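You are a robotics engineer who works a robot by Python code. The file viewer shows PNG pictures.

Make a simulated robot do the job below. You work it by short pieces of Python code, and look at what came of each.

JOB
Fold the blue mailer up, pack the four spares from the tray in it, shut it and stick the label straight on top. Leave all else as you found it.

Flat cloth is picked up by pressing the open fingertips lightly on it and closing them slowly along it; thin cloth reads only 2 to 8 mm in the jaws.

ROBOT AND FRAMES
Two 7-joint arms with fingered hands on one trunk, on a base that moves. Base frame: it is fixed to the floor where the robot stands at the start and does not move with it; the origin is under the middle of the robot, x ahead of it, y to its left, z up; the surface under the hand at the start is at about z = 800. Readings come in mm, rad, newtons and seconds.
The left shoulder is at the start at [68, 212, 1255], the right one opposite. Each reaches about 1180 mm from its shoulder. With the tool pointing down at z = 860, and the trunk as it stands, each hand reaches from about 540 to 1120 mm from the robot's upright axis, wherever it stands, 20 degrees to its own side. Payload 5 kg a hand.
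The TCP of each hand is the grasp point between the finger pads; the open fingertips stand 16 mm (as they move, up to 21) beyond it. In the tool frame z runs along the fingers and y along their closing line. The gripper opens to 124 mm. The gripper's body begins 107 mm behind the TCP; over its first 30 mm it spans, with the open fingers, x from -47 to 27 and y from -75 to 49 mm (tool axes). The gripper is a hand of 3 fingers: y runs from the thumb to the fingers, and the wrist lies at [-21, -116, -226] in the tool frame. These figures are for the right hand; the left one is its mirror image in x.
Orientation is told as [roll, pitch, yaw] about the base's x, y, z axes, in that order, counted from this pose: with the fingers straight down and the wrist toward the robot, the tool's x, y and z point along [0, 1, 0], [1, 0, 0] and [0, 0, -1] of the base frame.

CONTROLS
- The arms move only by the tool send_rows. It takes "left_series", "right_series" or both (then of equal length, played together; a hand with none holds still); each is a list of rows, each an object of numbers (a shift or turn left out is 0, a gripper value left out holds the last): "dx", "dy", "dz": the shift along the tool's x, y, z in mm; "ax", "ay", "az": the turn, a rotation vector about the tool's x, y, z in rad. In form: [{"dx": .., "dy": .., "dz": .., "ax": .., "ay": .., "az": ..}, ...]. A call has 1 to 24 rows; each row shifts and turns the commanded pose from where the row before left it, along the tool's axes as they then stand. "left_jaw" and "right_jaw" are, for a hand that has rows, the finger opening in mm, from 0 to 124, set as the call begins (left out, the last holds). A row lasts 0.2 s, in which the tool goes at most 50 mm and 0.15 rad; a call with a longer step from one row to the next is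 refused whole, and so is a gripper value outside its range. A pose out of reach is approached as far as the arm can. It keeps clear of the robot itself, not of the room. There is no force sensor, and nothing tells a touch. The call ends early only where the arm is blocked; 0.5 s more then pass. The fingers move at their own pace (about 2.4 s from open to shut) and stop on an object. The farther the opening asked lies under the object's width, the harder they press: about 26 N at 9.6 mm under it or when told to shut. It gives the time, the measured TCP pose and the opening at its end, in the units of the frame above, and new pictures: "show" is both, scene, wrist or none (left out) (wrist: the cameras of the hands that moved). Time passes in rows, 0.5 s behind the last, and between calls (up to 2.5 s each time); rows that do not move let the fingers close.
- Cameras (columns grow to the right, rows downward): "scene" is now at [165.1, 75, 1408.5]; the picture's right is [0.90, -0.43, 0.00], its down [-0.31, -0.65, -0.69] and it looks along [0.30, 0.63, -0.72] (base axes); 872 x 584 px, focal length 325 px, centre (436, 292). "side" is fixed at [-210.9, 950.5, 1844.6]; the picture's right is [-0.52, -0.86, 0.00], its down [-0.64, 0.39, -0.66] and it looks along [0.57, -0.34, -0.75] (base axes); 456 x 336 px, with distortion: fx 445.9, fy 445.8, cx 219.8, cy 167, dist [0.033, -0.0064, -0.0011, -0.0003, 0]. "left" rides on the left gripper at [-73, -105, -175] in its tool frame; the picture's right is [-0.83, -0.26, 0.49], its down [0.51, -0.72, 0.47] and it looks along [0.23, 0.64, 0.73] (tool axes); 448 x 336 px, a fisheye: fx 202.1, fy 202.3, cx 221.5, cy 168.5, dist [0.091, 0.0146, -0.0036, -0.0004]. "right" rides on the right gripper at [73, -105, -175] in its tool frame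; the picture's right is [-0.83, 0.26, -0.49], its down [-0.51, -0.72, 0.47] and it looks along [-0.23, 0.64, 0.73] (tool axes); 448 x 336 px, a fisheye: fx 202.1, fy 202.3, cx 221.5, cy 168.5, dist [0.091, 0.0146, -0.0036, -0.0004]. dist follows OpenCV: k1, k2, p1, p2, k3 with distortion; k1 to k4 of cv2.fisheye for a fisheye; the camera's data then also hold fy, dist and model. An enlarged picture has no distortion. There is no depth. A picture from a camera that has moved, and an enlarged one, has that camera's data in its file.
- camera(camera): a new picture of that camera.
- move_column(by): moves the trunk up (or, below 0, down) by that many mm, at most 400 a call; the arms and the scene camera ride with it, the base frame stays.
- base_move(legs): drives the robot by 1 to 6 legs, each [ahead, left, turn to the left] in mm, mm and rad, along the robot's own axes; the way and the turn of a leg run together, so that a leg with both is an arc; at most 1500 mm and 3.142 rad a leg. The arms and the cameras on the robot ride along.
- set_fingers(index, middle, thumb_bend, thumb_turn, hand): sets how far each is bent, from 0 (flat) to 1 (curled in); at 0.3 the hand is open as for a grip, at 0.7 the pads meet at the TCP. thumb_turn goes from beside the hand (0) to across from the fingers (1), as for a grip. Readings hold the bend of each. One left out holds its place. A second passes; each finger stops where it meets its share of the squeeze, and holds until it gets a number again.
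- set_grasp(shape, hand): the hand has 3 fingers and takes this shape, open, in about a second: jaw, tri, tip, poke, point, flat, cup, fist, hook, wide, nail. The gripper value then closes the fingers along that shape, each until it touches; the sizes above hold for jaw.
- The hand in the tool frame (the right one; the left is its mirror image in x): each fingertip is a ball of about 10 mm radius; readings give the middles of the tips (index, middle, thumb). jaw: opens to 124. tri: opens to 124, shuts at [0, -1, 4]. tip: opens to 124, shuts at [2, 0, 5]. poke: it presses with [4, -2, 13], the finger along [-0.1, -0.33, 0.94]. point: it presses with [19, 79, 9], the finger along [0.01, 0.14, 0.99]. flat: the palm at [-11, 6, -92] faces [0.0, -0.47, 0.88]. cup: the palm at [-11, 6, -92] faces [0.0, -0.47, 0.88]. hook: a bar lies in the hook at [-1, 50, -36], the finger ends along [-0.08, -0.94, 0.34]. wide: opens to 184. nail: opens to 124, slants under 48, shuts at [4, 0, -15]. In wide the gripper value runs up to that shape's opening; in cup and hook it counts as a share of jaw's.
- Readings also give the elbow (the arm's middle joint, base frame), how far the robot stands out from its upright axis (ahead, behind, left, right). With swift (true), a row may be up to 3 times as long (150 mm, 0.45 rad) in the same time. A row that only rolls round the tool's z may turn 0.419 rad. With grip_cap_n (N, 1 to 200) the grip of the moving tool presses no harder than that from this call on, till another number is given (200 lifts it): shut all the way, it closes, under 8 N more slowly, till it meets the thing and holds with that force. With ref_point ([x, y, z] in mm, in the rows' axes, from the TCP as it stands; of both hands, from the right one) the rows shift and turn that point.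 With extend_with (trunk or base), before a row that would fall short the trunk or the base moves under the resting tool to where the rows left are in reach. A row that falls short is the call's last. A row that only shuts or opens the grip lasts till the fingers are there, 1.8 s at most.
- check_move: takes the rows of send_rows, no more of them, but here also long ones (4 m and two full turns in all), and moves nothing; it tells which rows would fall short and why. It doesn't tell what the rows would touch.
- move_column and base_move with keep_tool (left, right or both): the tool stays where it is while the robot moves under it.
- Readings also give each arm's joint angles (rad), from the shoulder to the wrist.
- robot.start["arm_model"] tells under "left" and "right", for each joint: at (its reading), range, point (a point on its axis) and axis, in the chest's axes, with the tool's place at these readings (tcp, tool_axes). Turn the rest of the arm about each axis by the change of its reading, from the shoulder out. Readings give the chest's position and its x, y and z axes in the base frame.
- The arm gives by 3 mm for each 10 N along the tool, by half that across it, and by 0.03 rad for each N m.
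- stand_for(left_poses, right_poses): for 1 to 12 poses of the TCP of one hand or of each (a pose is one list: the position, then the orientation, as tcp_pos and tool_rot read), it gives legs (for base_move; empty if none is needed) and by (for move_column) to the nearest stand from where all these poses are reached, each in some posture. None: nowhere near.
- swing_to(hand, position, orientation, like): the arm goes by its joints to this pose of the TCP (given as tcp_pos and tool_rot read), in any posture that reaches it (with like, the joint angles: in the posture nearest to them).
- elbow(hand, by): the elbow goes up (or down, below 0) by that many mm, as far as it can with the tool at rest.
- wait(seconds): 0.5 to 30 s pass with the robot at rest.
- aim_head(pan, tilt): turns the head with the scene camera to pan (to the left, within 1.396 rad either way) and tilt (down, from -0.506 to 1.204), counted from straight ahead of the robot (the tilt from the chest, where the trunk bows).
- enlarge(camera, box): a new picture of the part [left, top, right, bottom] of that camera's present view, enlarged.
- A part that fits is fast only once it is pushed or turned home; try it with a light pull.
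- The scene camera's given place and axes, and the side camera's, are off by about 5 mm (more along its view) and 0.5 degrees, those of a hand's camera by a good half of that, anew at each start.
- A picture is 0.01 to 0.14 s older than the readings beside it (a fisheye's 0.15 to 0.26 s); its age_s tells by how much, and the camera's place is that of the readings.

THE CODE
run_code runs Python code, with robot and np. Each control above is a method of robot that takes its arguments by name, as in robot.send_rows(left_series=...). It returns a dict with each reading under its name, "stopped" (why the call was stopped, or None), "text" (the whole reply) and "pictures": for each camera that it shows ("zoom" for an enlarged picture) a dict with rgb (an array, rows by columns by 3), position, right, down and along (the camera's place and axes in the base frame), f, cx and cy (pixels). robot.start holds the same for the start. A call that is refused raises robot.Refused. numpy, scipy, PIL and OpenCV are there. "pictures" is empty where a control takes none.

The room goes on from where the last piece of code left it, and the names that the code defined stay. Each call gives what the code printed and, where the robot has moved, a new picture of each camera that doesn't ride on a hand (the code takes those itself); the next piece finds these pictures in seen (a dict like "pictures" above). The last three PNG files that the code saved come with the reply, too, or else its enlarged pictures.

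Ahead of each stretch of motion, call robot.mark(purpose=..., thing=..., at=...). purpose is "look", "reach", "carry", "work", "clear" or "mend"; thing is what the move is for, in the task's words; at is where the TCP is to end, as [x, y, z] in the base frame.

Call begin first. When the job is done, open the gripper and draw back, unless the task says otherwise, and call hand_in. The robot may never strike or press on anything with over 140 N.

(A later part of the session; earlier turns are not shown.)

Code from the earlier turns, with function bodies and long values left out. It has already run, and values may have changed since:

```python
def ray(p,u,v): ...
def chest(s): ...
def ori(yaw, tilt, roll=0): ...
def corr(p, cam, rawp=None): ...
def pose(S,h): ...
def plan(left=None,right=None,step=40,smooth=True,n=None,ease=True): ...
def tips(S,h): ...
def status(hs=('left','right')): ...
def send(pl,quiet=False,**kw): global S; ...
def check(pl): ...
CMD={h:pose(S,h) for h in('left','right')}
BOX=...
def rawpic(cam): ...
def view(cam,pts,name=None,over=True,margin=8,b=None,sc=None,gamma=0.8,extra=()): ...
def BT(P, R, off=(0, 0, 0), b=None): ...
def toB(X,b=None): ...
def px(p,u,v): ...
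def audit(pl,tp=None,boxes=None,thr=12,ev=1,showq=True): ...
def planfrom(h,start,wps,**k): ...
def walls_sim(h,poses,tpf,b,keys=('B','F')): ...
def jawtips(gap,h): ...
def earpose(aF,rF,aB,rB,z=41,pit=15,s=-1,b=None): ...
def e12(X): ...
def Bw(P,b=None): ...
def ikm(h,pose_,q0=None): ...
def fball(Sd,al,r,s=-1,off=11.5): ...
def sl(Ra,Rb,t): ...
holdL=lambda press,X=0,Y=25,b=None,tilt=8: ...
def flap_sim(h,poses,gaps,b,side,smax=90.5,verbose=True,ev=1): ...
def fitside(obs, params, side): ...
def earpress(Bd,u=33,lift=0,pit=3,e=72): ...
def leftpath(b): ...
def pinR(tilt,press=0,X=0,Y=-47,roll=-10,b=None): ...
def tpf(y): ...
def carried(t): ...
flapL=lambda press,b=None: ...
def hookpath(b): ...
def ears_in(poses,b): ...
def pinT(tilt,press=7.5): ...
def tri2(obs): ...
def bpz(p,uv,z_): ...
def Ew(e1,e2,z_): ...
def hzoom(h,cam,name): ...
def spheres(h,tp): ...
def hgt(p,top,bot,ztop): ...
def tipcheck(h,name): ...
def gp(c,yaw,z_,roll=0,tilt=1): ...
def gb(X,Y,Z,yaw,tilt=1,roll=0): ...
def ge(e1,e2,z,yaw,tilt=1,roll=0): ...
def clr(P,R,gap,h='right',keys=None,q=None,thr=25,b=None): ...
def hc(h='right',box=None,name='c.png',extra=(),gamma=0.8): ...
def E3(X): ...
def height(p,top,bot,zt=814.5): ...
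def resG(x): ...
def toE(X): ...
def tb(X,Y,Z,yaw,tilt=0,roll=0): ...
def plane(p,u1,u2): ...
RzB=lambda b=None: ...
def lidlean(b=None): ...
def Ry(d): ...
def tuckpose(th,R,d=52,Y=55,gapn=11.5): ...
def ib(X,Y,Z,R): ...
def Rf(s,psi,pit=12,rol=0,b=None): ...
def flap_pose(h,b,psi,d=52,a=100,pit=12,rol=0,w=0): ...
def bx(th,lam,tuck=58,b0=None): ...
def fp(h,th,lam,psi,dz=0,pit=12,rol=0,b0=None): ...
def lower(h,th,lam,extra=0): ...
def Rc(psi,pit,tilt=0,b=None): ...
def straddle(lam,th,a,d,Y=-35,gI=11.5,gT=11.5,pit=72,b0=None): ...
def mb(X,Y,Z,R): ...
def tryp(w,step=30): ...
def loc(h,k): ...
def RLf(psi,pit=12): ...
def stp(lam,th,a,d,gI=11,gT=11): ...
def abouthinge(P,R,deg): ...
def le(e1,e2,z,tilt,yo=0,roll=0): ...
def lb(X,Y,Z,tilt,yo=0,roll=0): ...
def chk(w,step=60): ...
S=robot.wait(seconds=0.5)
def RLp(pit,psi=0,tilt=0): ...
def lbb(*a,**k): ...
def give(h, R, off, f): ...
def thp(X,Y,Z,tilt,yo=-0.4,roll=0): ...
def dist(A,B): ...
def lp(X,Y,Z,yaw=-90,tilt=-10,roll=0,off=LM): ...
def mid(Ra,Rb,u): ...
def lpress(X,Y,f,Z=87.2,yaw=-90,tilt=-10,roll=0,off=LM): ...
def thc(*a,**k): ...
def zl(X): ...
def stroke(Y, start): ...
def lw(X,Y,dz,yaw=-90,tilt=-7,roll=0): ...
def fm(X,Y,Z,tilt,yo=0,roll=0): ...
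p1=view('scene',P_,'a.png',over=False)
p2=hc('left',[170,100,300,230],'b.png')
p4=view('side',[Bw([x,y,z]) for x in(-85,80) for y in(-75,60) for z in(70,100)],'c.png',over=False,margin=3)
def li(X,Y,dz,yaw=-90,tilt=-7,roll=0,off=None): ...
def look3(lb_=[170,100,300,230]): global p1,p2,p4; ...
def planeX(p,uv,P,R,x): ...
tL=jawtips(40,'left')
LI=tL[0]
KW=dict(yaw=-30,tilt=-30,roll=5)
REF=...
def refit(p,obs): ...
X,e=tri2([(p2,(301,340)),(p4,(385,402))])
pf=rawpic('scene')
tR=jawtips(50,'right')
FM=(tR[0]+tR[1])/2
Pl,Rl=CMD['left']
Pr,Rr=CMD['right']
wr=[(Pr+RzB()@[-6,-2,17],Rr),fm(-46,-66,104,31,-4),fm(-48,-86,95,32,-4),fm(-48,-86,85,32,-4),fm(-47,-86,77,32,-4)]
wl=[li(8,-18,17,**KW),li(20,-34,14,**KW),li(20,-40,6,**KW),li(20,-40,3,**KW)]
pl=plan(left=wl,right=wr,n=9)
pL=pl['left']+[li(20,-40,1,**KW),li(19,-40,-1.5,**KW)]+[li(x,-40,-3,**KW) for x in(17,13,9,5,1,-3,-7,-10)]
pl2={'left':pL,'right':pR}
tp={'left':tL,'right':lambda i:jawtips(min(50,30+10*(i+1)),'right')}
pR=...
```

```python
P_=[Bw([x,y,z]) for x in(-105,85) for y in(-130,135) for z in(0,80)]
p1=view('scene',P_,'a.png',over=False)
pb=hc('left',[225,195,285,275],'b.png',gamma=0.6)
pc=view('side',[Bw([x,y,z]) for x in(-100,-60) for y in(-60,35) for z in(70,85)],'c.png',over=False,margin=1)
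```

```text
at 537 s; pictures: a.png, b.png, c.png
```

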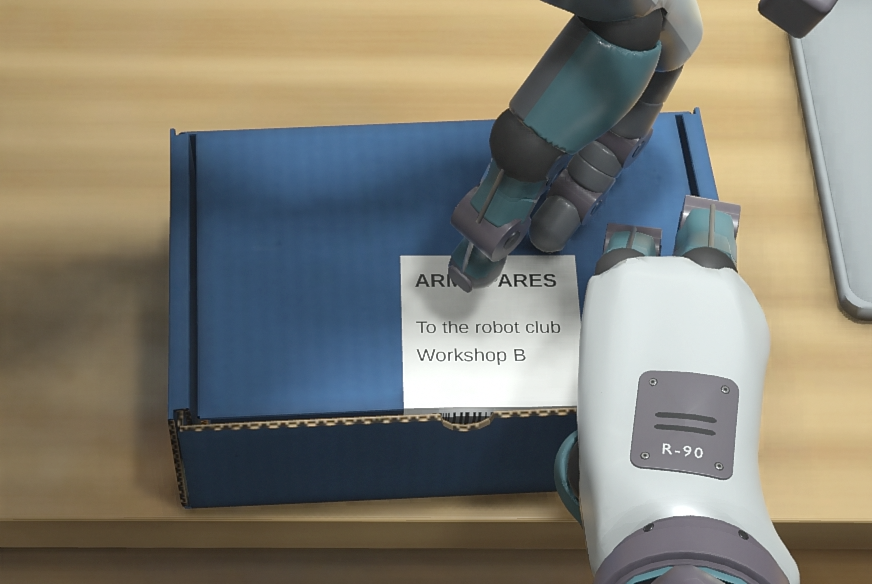

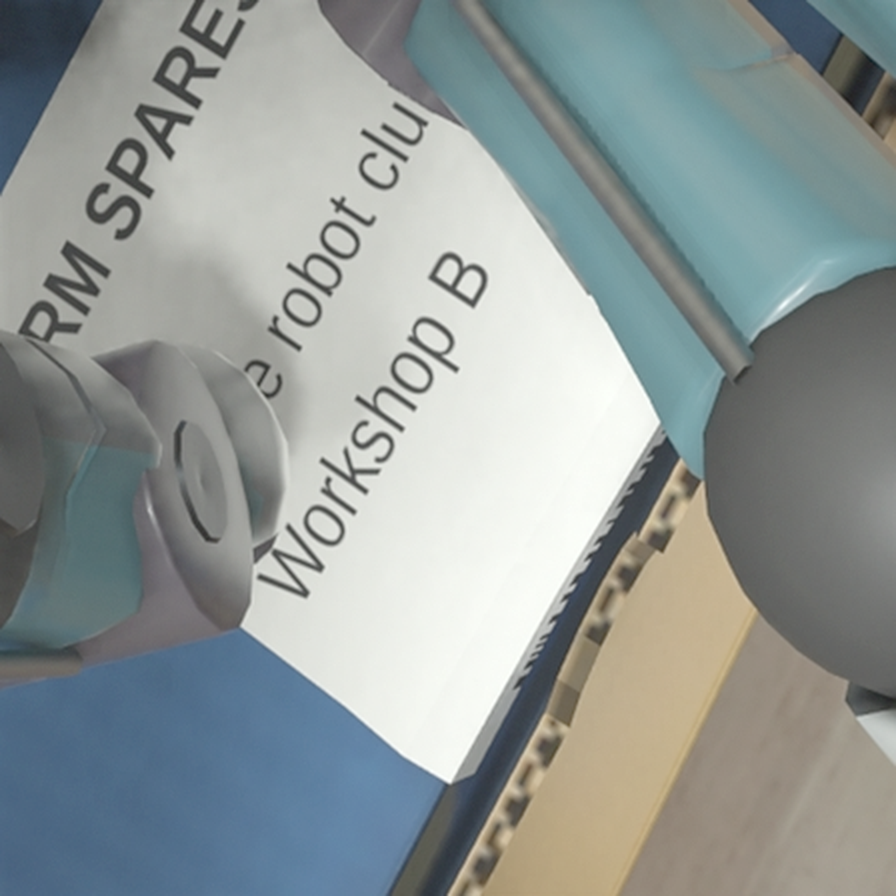

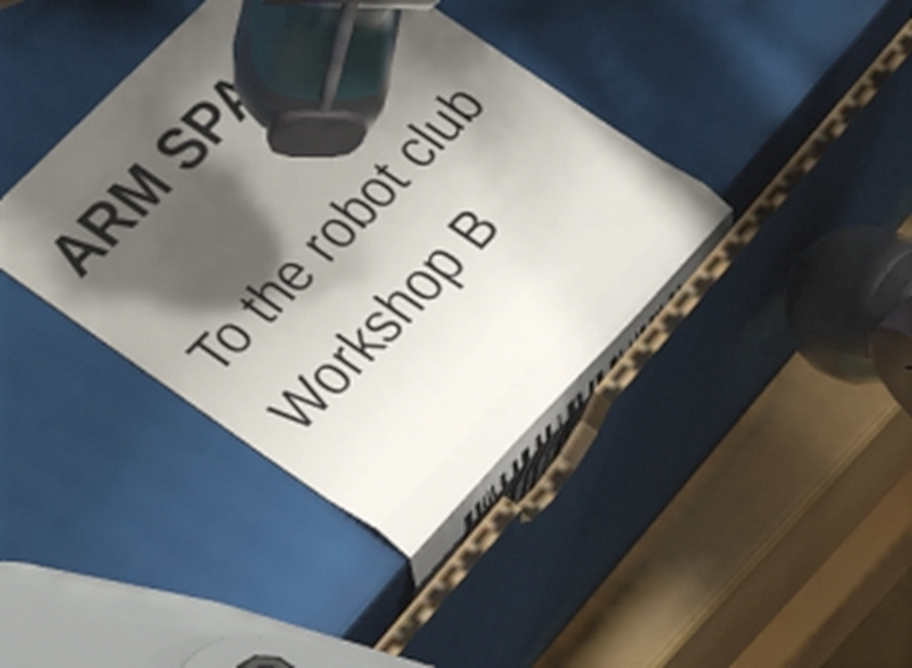

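```python
refit(p1,{'BLs':(173,128),'BRs':(697,108),'FLs':(170,421),'FLb':(186,507)})
for n_,uv,z in(('lidFL',(199,417),875.5),('lidBL',(197,132),878),('lidBR',(676,114),878),('wallL',(180,429),878.5),('wallM',(575,410),878.5),('labFL',(400,256),876.5),('labFR',(576,255),876.5),('foldL',(403,408),877.5)): print(n_,toB(bpz(p1,uv,z)).round(1))
print(toB(tips(S,'left')).round(1),toB(tips(S,'right')).round(1))
for uv in((5,520),(400,521),(860,523)): print('table edge',toB(bpz(p1,uv,800.5)).round())
print('tray',toB(bpz(p1,(838,300),810)).round(),toB(bpz(p1,(790,40),810)).round())
```

```text
BOX [357.9 473.4] 21.39 res 1.2
lidFL [-72.9 112.4  75. ]
lidBL [ 78.9 111.5  77.5]
lidBR [  76.6 -110.    77.5]
wallL [-80. 120.  78.]
wallM [-80.6 -41.9  78. ]
labFL [ 3.7 23.7 76. ]
labFR [ -0.4 -53.3  76. ]
foldL [-74.8  28.4  77. ]
[[  9.6 -39.8  85.1]
 [ 26.  -24.1  89. ]
 [-27.9  -2.9 113.7]] [[-29.8 -69.9  84.2]
 [-35.4 -94.3  84.7]
 [-90.2 -63.   46.8]]
table edge [-75. 203.   0.]
table edge [-86.  29.   0.]
table edge [ -99. -174.   -0.]
tray [  14. -187.   10.] [ 182. -198.   10.]
at 537 s; pictures: none, as the robot has not moved
```

```python
BOX['F']=88
tR=jawtips(10,'right'); FM=(tR[0]+tR[1])/2
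Pl,Rl=CMD['left']; Pr,Rr=CMD['right']; ex=RzB()@np.array([1.,0,0])
print(toB(Pr+Rr@FM),toB(Pl+Rl@LI))
wl=[(Pl+ex*5+[0,0,14],Rl),(Pl+ex*22+[0,0,50],mid(Rl,RzB()@ori(-25,-8),0.5)),BT([30,-13,150],ori(-25,-4))]
wr=[(Pr-ex*8+[0,0,16],Rr),fm(-82,-66,108,38,-8),fm(-108,-35,88,50,-4),fm(-104,-12,60,56),fm(-95,-8,55,56)]
pl=plan(left=wl,right=wr,step=26)
pu=[fm(x,-8,55,56) for x in(-91,-86,-78,-70,-63,-58,-56)]
pl2={'left':pl['left']+[pl['left'][-1]]*len(pu),'right':pl['right']+pu}
tp={'left':tL,'right':lambda i:jawtips(max(10,50-10*(i+1)),'right')}
audit(pl,tp,thr=7); check(pl2)
for i,(P,R) in enumerate(pl['left']): print(toB(tL@R.T+P).round().tolist(),toB(tp['right'](i)@pl['right'][i][1].T+pl['right'][i][0]).round().tolist())
```

```text
[-44.21 -79.48  66.1 ] [  6.04 -42.82  83.56]
0 hands 35 thumb/index; r F -2 thumb; r lid 5 middle
6 r F 5 middle
left q end [ 1.54  0.52 -1.72  1.88  0.77 -1.13  1.19] min margin 0.63 j 4 elb [  60.  867. 1271.]
right q end [-0.1   0.44 -0.67  2.01  1.58  0.71 -1.43] min margin 0.24 j 4 elb [-183.  -64.  934.]
14 rows: every row is in reach
left fingertips at the last pose, as now bent (base frame): [[416.0, 461.0, 943.0], [421.0, 485.0, 943.0], [359.0, 473.0, 948.0]]
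right fingertips at the last pose, as now bent (base frame): [[314.0, 462.0, 871.0], [324.0, 439.0, 873.0], [279.0, 439.0, 814.0]]
[[11.0, -43.0, 98.0], [27.0, -24.0, 100.0], [-25.0, -5.0, 129.0]] [[-36.0, -71.0, 89.0], [-42.0, -95.0, 89.0], [-89.0, -66.0, 59.0]]
[[21.0, -43.0, 120.0], [36.0, -24.0, 122.0], [-19.0, -6.0, 148.0]] [[-60.0, -61.0, 108.0], [-65.0, -84.0, 108.0], [-103.0, -61.0, 80.0]]
[[30.0, -44.0, 136.0], [43.0, -23.0, 137.0], [-13.0, -7.0, 159.0]] [[-84.0, -50.0, 111.0], [-87.0, -74.0, 110.0], [-117.0, -54.0, 86.0]]
[[37.0, -42.0, 140.0], [50.0, -21.0, 141.0], [-9.0, -6.0, 158.0]] [[-102.0, -35.0, 99.0], [-104.0, -59.0, 98.0], [-126.0, -41.0, 78.0]]
[[44.0, -39.0, 142.0], [56.0, -18.0, 142.0], [-4.0, -4.0, 155.0]] [[-108.0, -20.0, 85.0], [-109.0, -44.0, 85.0], [-129.0, -27.0, 62.0]]
[[51.0, -35.0, 143.0], [61.0, -13.0, 143.0], [0.0, -2.0, 151.0]] [[-105.0, -1.0, 61.0], [-105.0, -25.0, 61.0], [-124.0, -9.0, 37.0]]
[[53.0, -33.0, 143.0], [64.0, -11.0, 143.0], [2.0, -0.0, 149.0]] [[-96.0, 5.0, 55.0], [-95.0, -19.0, 55.0], [-114.0, -3.0, 31.0]]
at 537 s; pictures: scene, side
```

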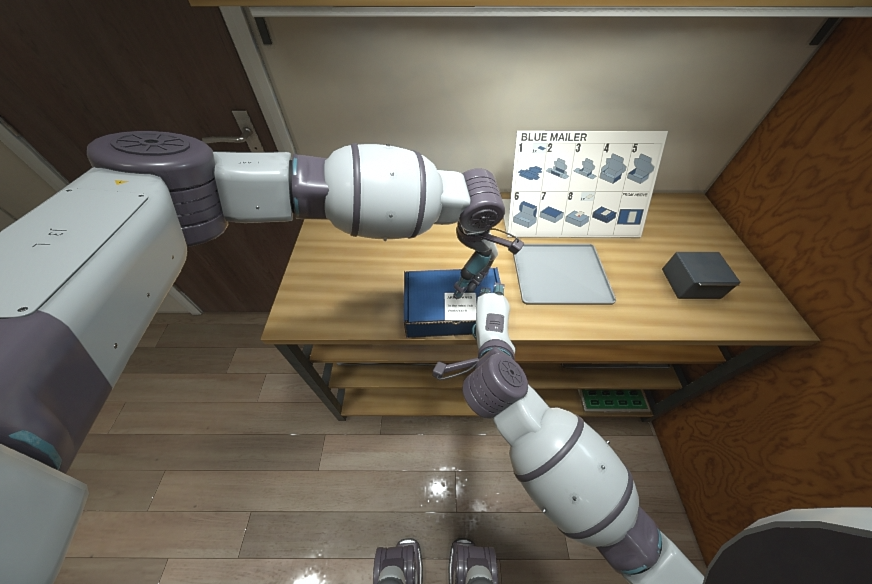

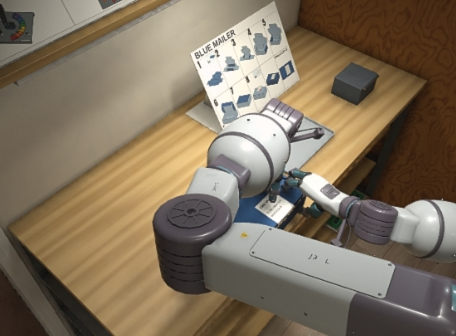

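```python
r0=(Pr-ex*6+[0,0,12],Rr)
wr=[fm(-62,-76,104,35,-11),fm(-86,-62,108,40,-8),fm(-109,-35,88,50,-4),fm(-104,-12,60,56),fm(-95,-8,55,56)]
pR=[r0]+planfrom('right',r0,wr,n=8)+pu
pL=planfrom('left',CMD['left'],wl,n=9); pL+=[pL[-1]]*len(pu)
robot.mark(purpose='mend',thing='blue mailer',at=pR[-1][0].round().tolist())
send({'left':pL,'right':pR},right_jaw=10)
P_=[Bw([x,y,z]) for x in(-60,125) for y in(-130,135) for z in(0,80)]
p1=view('scene',P_,'a.png',over=False)
```

```text
left P [391.3 470.5 949.4] err [ 0.7 -1.7 -1.1] [ 0.1 -0.1  0.1] gap 40.6 bend [0.57, 0.57, 0.57, 1.0] elb [59.7, 866.7, 1266.2] 
   tips [[420.3, 460.3, 942.1], [422.3, 484.2, 944.5], [360.5, 472.5, 946.2]] tool [[-8.4, 30.0, 5.3], [15.6, 30.4, 2.9], [0.1, -30.6, 5.3]] 
   q [1.529, 0.517, -1.707, 1.885, 0.764, -1.14, 1.196]
right P [294.4 443.8 844.2] err [-0.7 -1.3 -1.3] [-0.1  0.1 -0.4] gap 9.0 bend [0.66, 0.67, 0.67, 1.0] elb [-154.5, -47.4, 923.0] 
   tips [[303.2, 456.2, 853.8], [312.3, 433.4, 853.9], [289.6, 442.0, 828.7]] tool [[8.4, 15.1, 5.1], [-16.1, 15.3, 5.3], [0.1, -15.7, 4.4]] 
   q [-0.026, 0.419, -0.667, 1.97, 1.641, 0.696, -1.466]
at 541 s; pictures: scene, side, a.png
```

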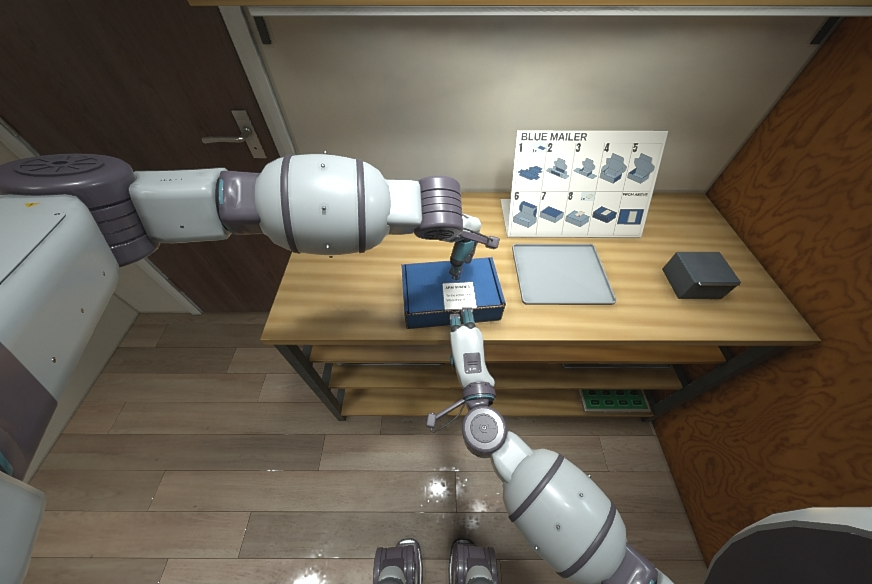

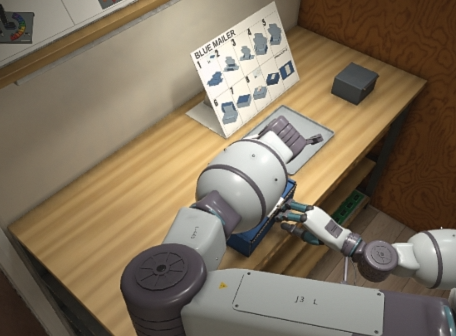

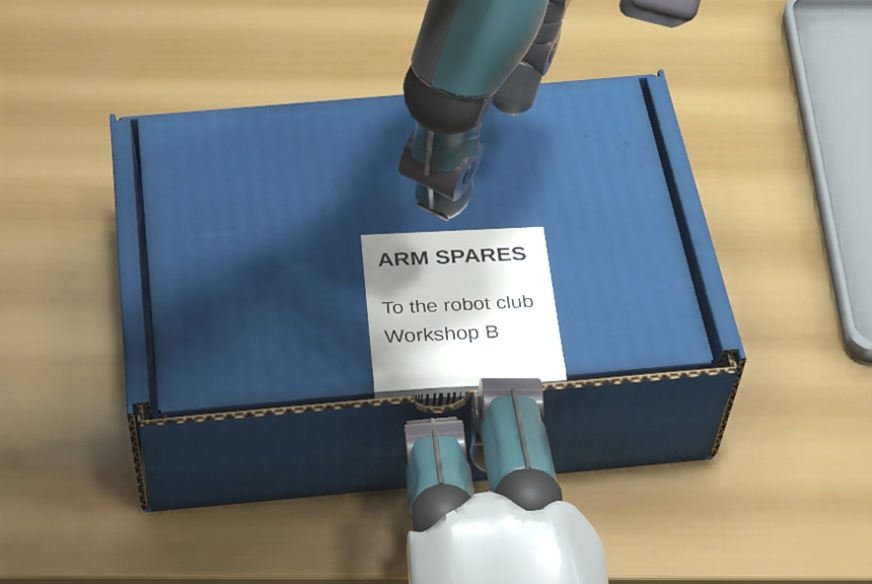

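```python
refit(p1,{'BLs':(112,115),'BRs':(662,71),'FLs':(128,418),'FRs':(744,360),'FLb':(144,511),'FRb':(714,457)})
for n_,uv,z in(('lidFL',(159,412),875.5),('lidFR',(712,362),875.5),('lidBL',(138,119),878),('lidBR',(639,77),878),('wallL',(140,423),878.5),('wallR',(735,371),878.5),('labFL',(361,235),876.5),('labFR',(543,227),876.5),('foldL',(373,391),877.5),('foldR',(566,376),877.5)): print(n_,toB(bpz(p1,uv,z)).round(1))
robot.mark(purpose='mend',thing='label',at=CMD['left'][0].round().tolist())
S=robot.set_grasp(shape='nail',hand='left'); status(('left',)); print(S['text'][:900])
print(toB(tips(S,'left')).round(1),toB(tips(S,'right')).round(1))
p2=hc('left',None,'b.png'); p3=hc('right',[150,60,330,240],'c.png',gamma=0.55)
```

```text
BOX [385.9 487.4] 24.41 res 1.6
lidFL [-73. 112.  75.]
lidFR [ -74.1 -108.    75. ]
lidBL [ 77.9 111.3  77.5]
lidBR [  77.7 -110.3   77.5]
wallL [-79.2 119.6  78. ]
wallR [ -81.3 -115.    78. ]
labFL [ 4.5 22.8 76. ]
labFR [  0.2 -53.3  76. ]
foldL [-74.   27.9  77. ]
foldR [-75.5 -48.6  77. ]
left P [391.2 470.5 949.6] err [ 0.6 -1.7 -0.9] [ 0.1 -0.1  0.1] gap 110.0 bend [0.31, 0.91, 0.34, 0.98] elb [59.7, 866.7, 1266.2] 
   tips [[461.5, 465.3, 941.2], [390.6, 483.9, 1002.0], [321.7, 474.5, 952.2]] tool [[-0.8, 70.9, 3.6], [13.4, -5.0, -52.2], [-0.3, -69.6, 2.1]] 
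   q [1.531, 0.517, -1.707, 1.885, 0.764, -1.141, 1.196]
t: 541.7
left_tcp_pos: [391.2, 470.5, 949.6]
left_tool_rot: [0.002, 0.068, -0.062]
left_finger_gap: 110.0
left_shape: nail
left_bend: [0.31, 0.91, 0.34, 0.98]
left_fingertips: [[-0.8, 70.9, 3.6], [13.4, -5.0, -52.2], [-0.3, -69.6, 2.1]]
left_joint angles: [1.531, 0.517, -1.707, 1.885, 0.764, -1.141, 1.196]
left_elbow: [59.7, 866.7, 1266.2]
right_tcp_pos: [294.3, 443.8, 844.1]
right_tool_rot: [-0.002, -0.976, 0.37]
right_finger_gap: 9.0
right_shape: jaw
right_bend: [0.66, 0.67, 0.67, 1.0]
right_fingertips: [[8.4, 15.1, 5.1], [-16.1, 15.3, 5.3], [0.1, -15.7, 4.4]]
right_joint angles: [-0.026, 0.419, -0.668, 1.969, 1.641, 0.696, -1.464]
right_elbow: [-154.5, -47.4, 923.0]
trunk travel left (down, up): [-548.0, 15.0]
robot x, y, heading: [-225.2, 334.2, 0.316]
stands out: [710.0, 260.0, 494.0, 476.0]
chest position: [-230.8, 333.0, 1369.6]
chest axes: [[0.9361, 0.302, -0.1804], [-0.307, 0.95
[[ 59.7 -51.3 140.7]
 [  2.8  -5.2 201.5]
 [-63.8  14.8 151.7]] [[ -88.3    5.8   53.2]
 [ -89.4  -18.7   53.3]
 [-106.6   -1.5   28.1]]
at 544 s; pictures: scene, side, b.png, c.png
```

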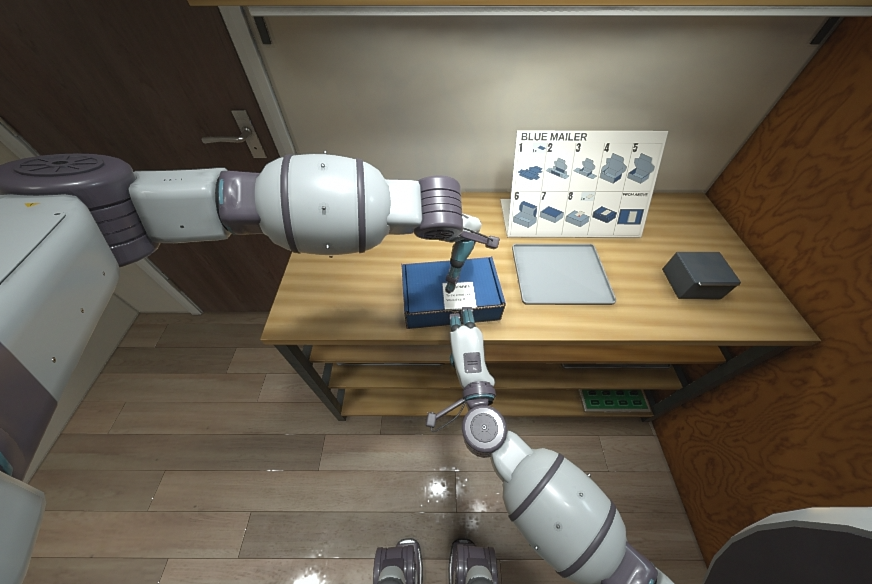

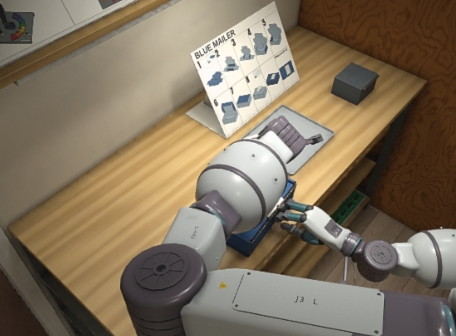

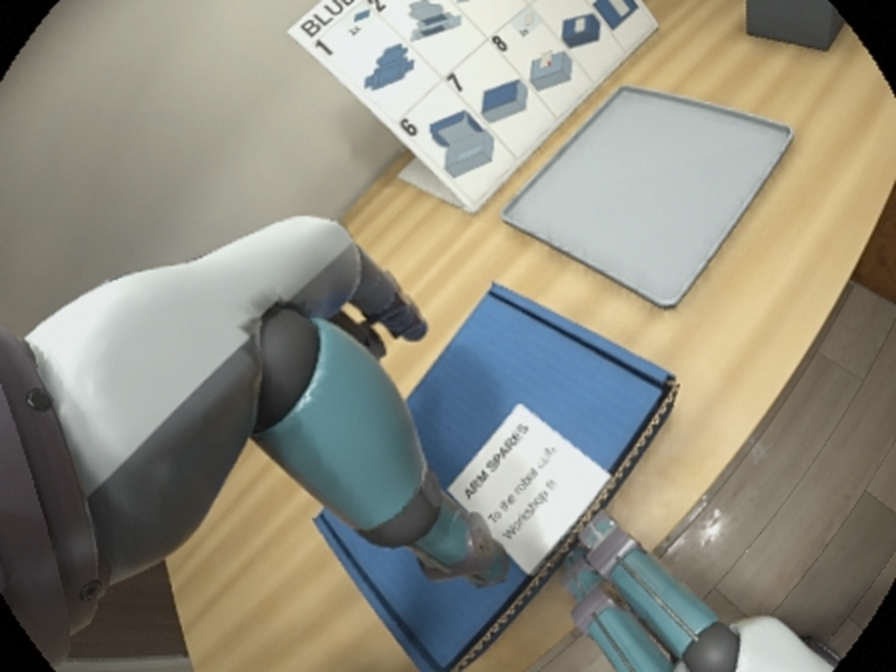

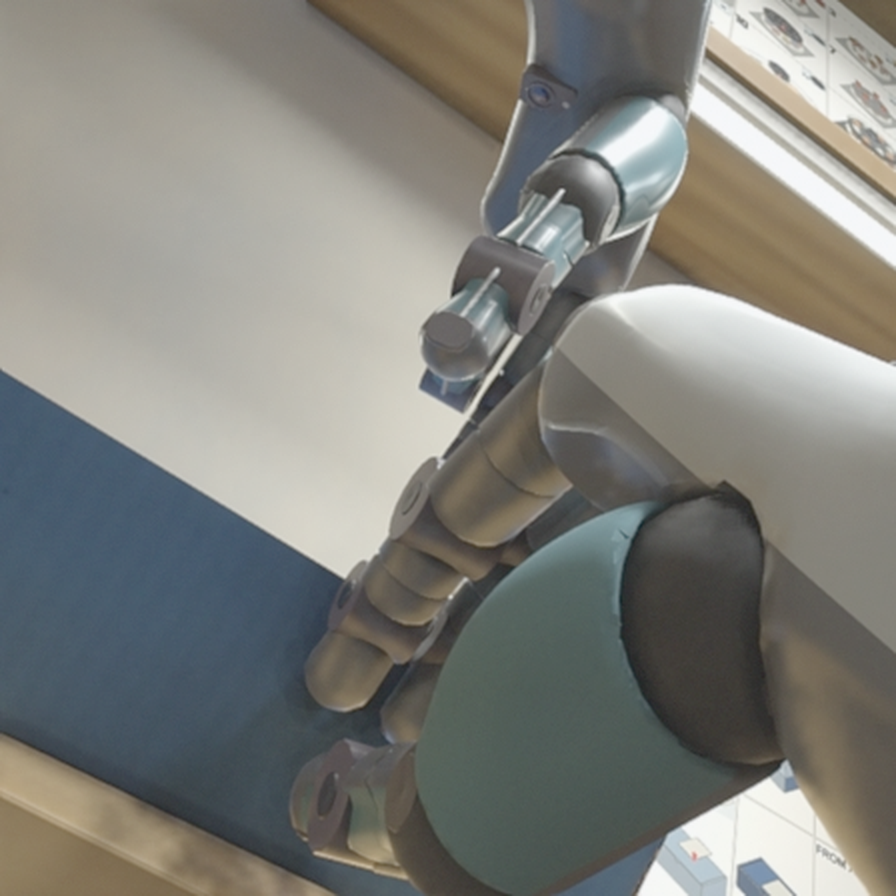

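```python
hov=BT([-14,-15,104],ori(-10,0)); hov=(hov[0]-np.array([0.6,-1.7,-0.9]),hov[1])
pl=plan(left=[mid_ for mid_ in [(CMD['left'][0]*0.4+hov[0]*0.6+[0,0,8],mid(CMD['left'][1],hov[1],0.7)),hov]],n=8)
check(pl)
robot.mark(purpose='mend',thing='label',at=hov[0].round().tolist())
send(pl,left_jaw=34)
print(toB(tips(S,'left')).round(1),S['left_bend'])
p1=view('scene',P_,'a.png',over=False); p2=hc('left',[150,130,290,270],'b.png',gamma=0.6); p3=hc('right',[180,100,290,210],'c.png',gamma=0.55)
```

```text
8 rows: every row is in reach
left fingertips at the last pose, as now bent (base frame): [[447.0, 487.0, 901.0], [370.0, 480.0, 960.0], [309.0, 451.0, 902.0]]
left P [378.3 468.2 903.2] err [-0.5 -1.5 -2.2] [-0.1 -0.2 -0.1] gap 36.1 bend [0.71, 0.93, 0.5, 1.0] elb [58.8, 846.8, 1219.8] 
   tips [[404.4, 470.7, 918.8], [371.0, 480.0, 961.2], [351.3, 458.4, 919.7]] tool [[-4.1, 25.9, -15.5], [13.1, -4.0, -58.1], [-2.9, -28.5, -16.6]] 
   q [1.426, 0.476, -1.714, 1.908, 0.532, -1.344, 1.56]
[[  9.9 -22.9 118.3]
 [-16.7  -0.6 160.7]
 [-43.5 -12.2 119.2]] [0.71, 0.93, 0.5, 1.0]
at 548 s; pictures: scene, side, a.png, b.png, c.png
```

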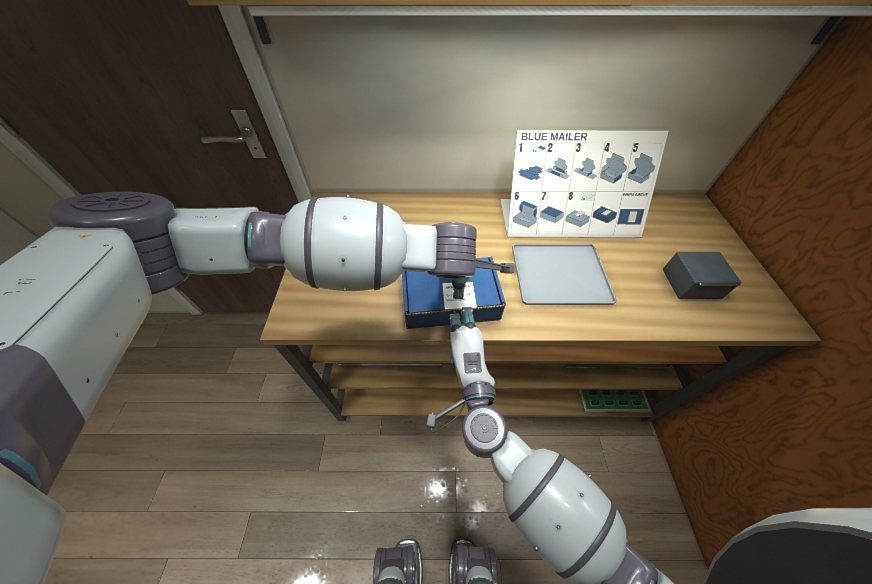

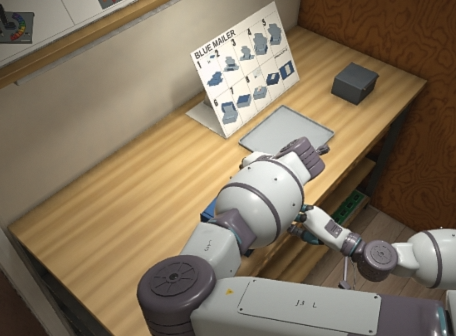

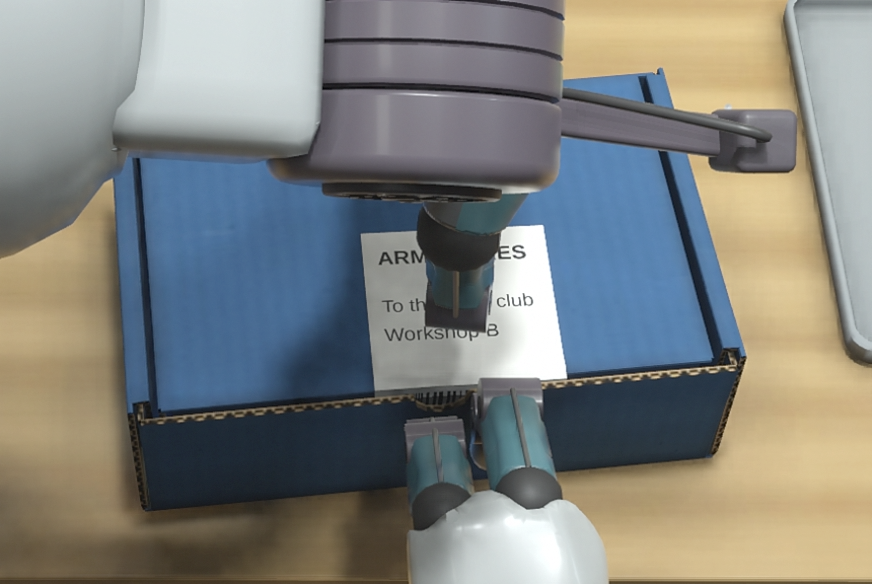

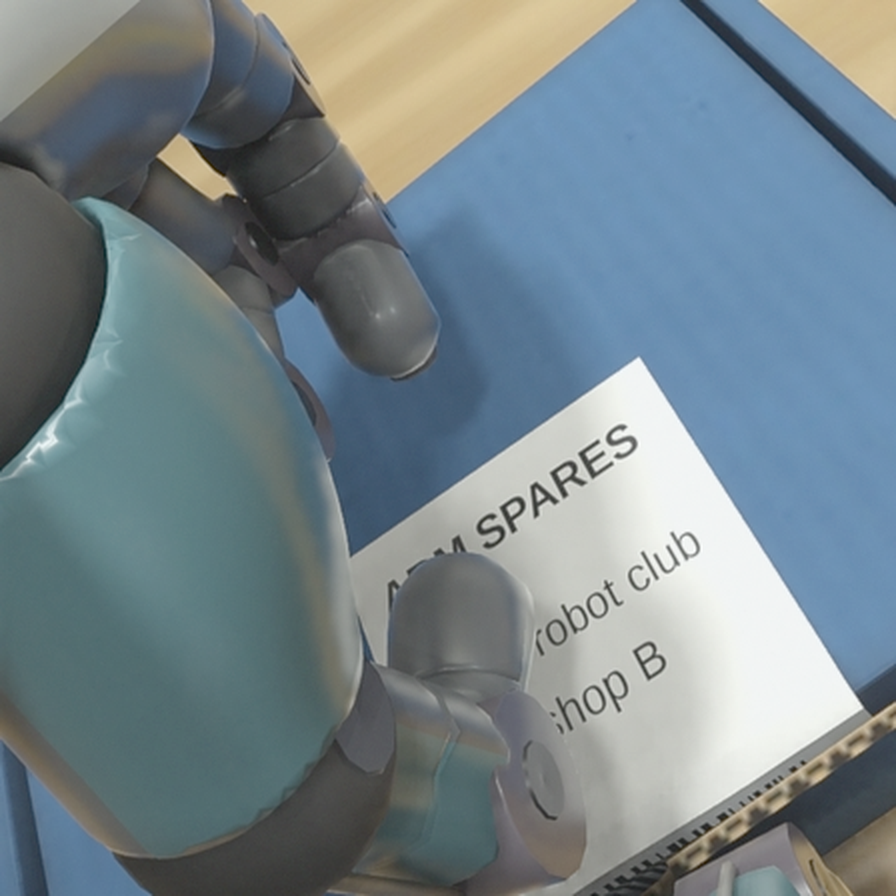

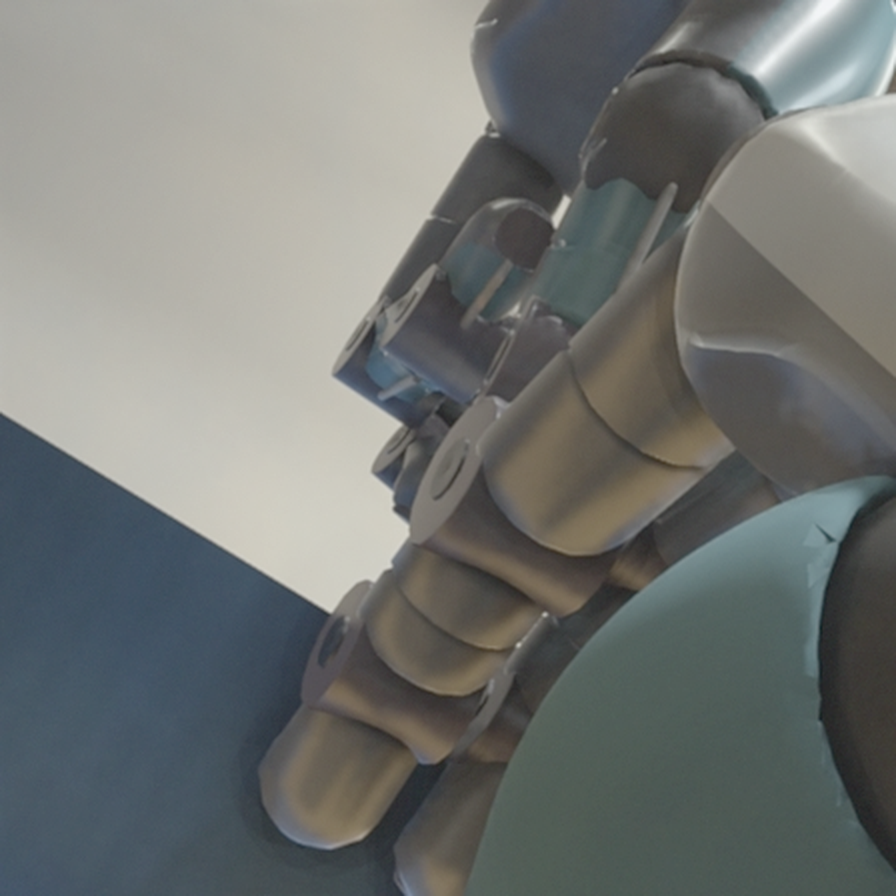

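```python
pz=hc('left',[190,160,230,200],'b.png',gamma=0.55,extra=[tips(S,'left')[0]])
Pl_,Rl_=pose(S,'left')
print('nail',planeX(p2,(413,375),Pl_,Rl_,-4.1).round(1),'ball',planeX(p2,(385,322),Pl_,Rl_,-4.1).round(1),S['left_fingertips'])
o,d=ray(p2,*px(p2,413,375)); o=(o-Pl_)@Rl_; d=d@Rl_; d/=np.linalg.norm(d); print(o.round(1),d.round(3))
o2,d2=ray(p2,*px(p2,385,322)); d2=d2@Rl_; d2/=np.linalg.norm(d2); print(d2.round(3))
print('FR',toB(bpz(p2,(639,357),876.5)).round(1),toB(bpz(p2,(352,555),876.5)).round(1))
```

```text
nail [ -4.1  14.9 -15.1] ball [ -4.1  23.8 -20.6] [[-4.1, 25.9, -15.5], [13.1, -4.0, -58.1], [-2.9, -28.5, -16.6]]
[ -70.3 -101.3 -172.5] [0.32 0.56 0.76]
[0.32 0.6  0.73]
FR [  0.9 -51.8  76. ] [ 5.  20.5 76. ]
at 548 s; pictures: b.png
```

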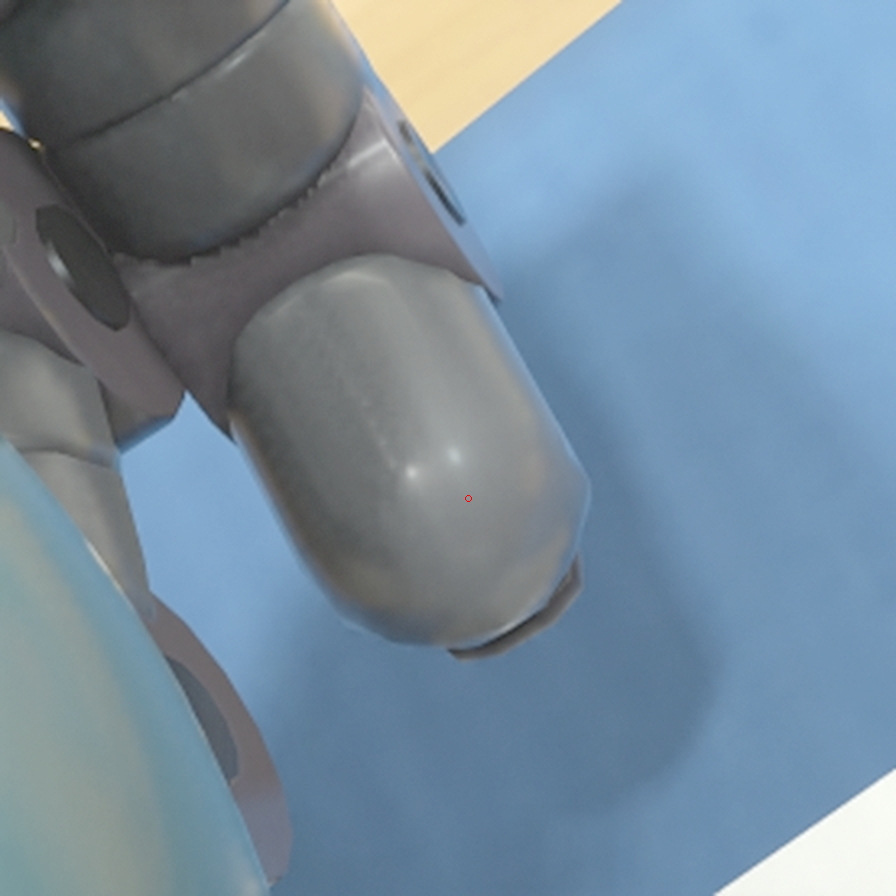

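```python
bL=np.array([0,-1.4,-1.3])
def ln(X,Y,Z,yaw=-92,tilt=0,roll=0,off=(-3.5,0,0)): P,R=BT([X,Y,Z],ori(yaw,tilt,roll),off); return (P-bL,R)
hov=ln(-69,-10.5,103)
pl=plan(left=[ln(-35,-13,110,-45),hov],step=36)
tpn=np.array([[-4,46,-8],[13,-4,-56],[-3,-47,-8]])
audit(pl,{'left':tpn},thr=8); check(pl)
```

```text
0 hands 29 thumb/middle
1 hands 30 thumb/middle
2 hands 31 thumb/middle
3 hands 34 thumb/index
4 hands 34 thumb/index
5 hands 35 thumb/index
6 hands 36 thumb/index
7 hands 37 thumb/index
8 hands 38 thumb/index
9 hands 38 thumb/index
10 hands 37 thumb/index
11 hands 36 index/middle
left q end [ 1.74  0.52 -2.07  1.8   1.67 -0.46 -0.36] min margin 0.48 j 3 elb [  68.  876. 1341.]
12 rows: every row is in reach
left fingertips at the last pose, as now bent (base frame): [[337.0, 426.0, 918.0], [341.0, 460.0, 961.0], [317.0, 477.0, 920.0]]
at 548 s; pictures: scene, side
```

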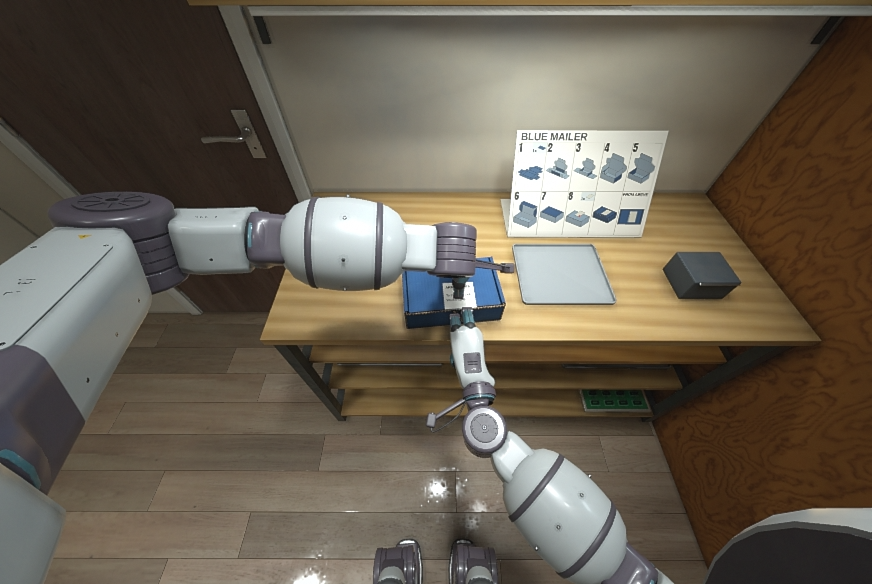

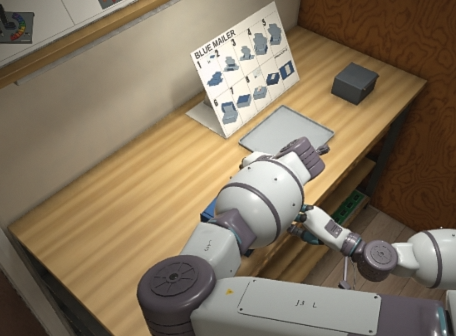

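```python
robot.mark(purpose='mend',thing='label',at=hov[0].round().tolist())
send(pl,left_jaw=70)
print(toB(tips(S,'left')).round(1),S['left_bend'])
t=tips(S,'left')
p1=view('scene',[Bw([x,y,z]) for x in(-90,0) for y in(-85,65) for z in(70,120)],'a.png',over=False,margin=2); p2=hc('left',[150,130,330,310],'b.png',gamma=0.6); p3=hc('right',[130,70,300,240],'c.png',gamma=0.55)
```

```text
left P [329.5 450.7 904.6] err [-1.2 -1.4 -0.2] [ 0.  -0.3 -0.1] gap 70.9 bend [0.47, 0.93, 0.5, 1.0] elb [69.7, 873.4, 1341.9] 
   tips [[346.5, 408.7, 900.6], [339.7, 459.6, 960.8], [313.1, 492.9, 902.3]] tool [[-0.3, 45.3, 4.1], [13.1, -4.2, -56.1], [0.9, -45.3, 2.2]] 
   q [1.738, 0.518, -2.075, 1.798, 1.67, -0.449, -0.36]
[[-68.5 -55.4 100.1]
 [-53.6  -6.3 160.3]
 [-64.   35.1 101.8]] [0.47, 0.93, 0.5, 1.0]
at 551 s; pictures: scene, side, a.png, b.png, c.png
```

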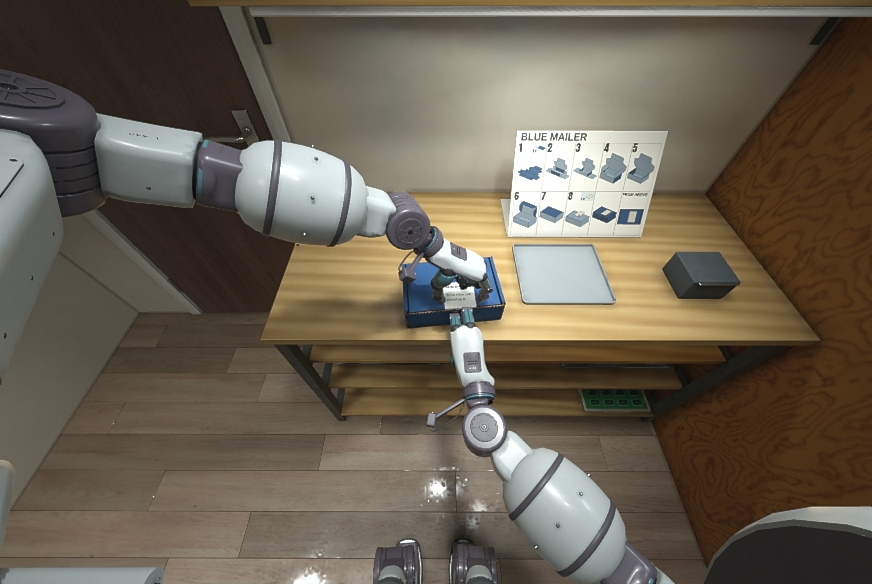

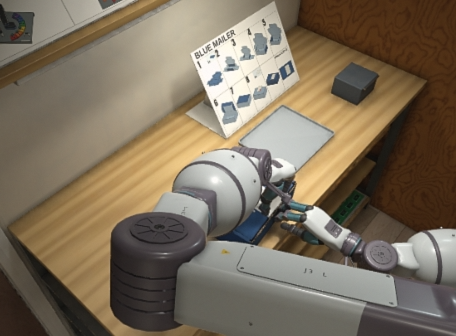

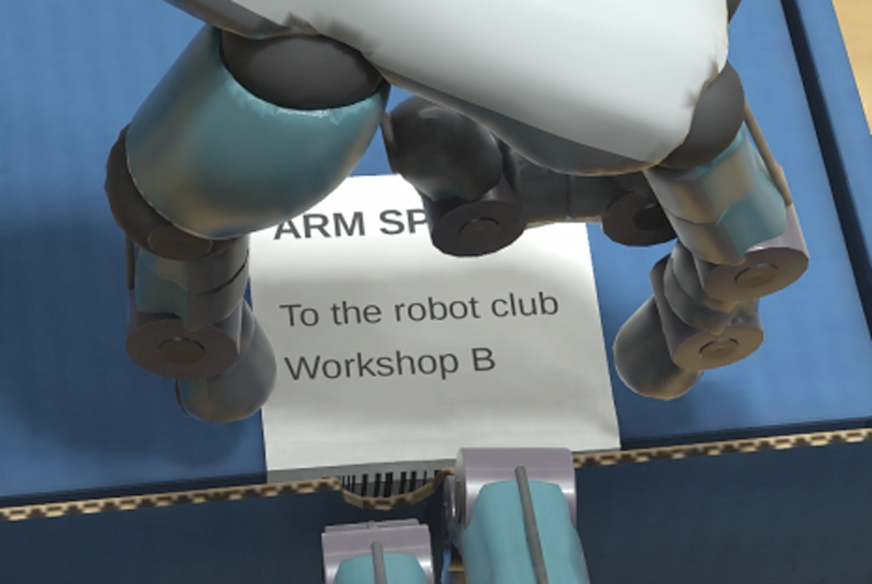

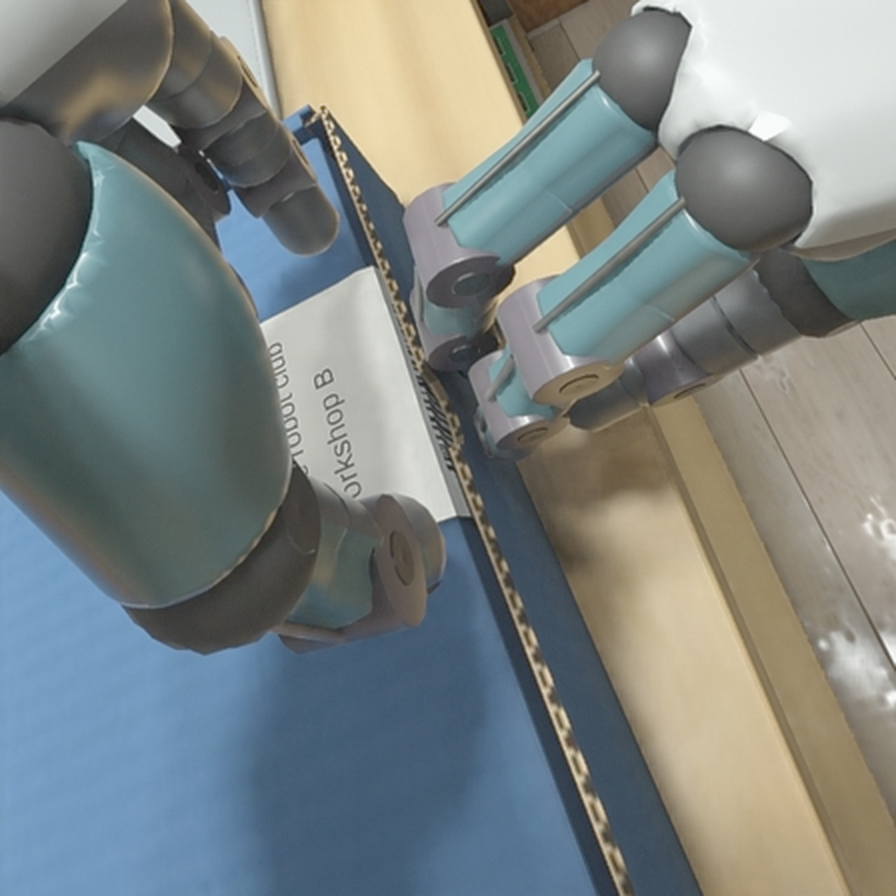

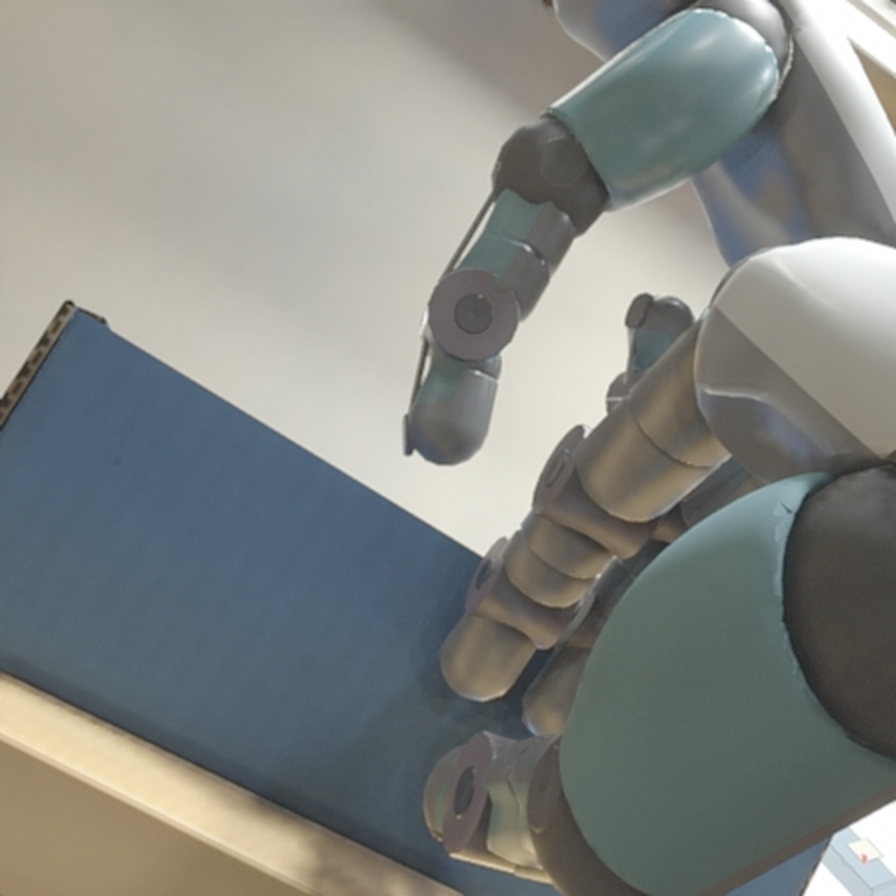

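```python
print('foldR',toB(bpz(p2,(374,267),877.5)).round(1),toB(bpz(p1,(621,449),877.5)).round(1),'foldL',toB(bpz(p2,(458,517),877.5)).round(1),toB(bpz(p1,(266,471),877.5)).round(1))
robot.mark(purpose='mend',thing='label',at=ln(-70,-10.5,96)[0].round().tolist())
S=robot.set_grasp(shape='tip',hand='left')
bL=np.array([-0.8,-1.4,-0.6]); TO=(0.3,0,3.2)
hov=ln(-70.5,-10.3,94,-90,1.3,0,TO)
pl=plan(left=[hov],n=5)
send(pl,left_jaw=58)
print(toB(tips(S,'left')).round(1),S['left_bend'])
def look4():
    global p1,p2,p3
    p1=view('scene',[Bw([x,y,z]) for x in(-90,0) for y in(-75,55) for z in(70,110)],'a.png',over=False,margin=2); p2=hc('left',[170,140,290,290],'b.png',gamma=0.6); p3=hc('right',[160,110,280,230],'c.png',gamma=0.55)
look4()
```

```text
foldR [-75.2 -44.4  77. ] [-76.3 -48.8  77. ] foldL [-71.6  30.5  77. ] [-73.4  27.4  77. ]
left P [325.9 449.1 897.6] err [-0.6 -1.1 -0.7] [ 0.1  0.1 -0. ] gap 55.2 bend [0.53, 0.94, 0.52, 1.0] elb [65.0, 877.0, 1342.5] 
   tips [[339.2, 416.2, 893.0], [335.7, 459.4, 955.5], [309.7, 483.9, 893.2]] tool [[-1.5, 35.4, 5.3], [13.2, -4.2, -58.0], [-0.4, -38.5, 3.6]] 
   q [1.733, 0.524, -2.094, 1.813, 1.606, -0.407, -0.272]
[[-72.  -45.6  92.5]
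 [-57.3  -4.7 155. ]
 [-70.9  28.3  92.7]] [0.53, 0.94, 0.52, 1.0]
at 554 s; pictures: scene, side, a.png, b.png, c.png
```

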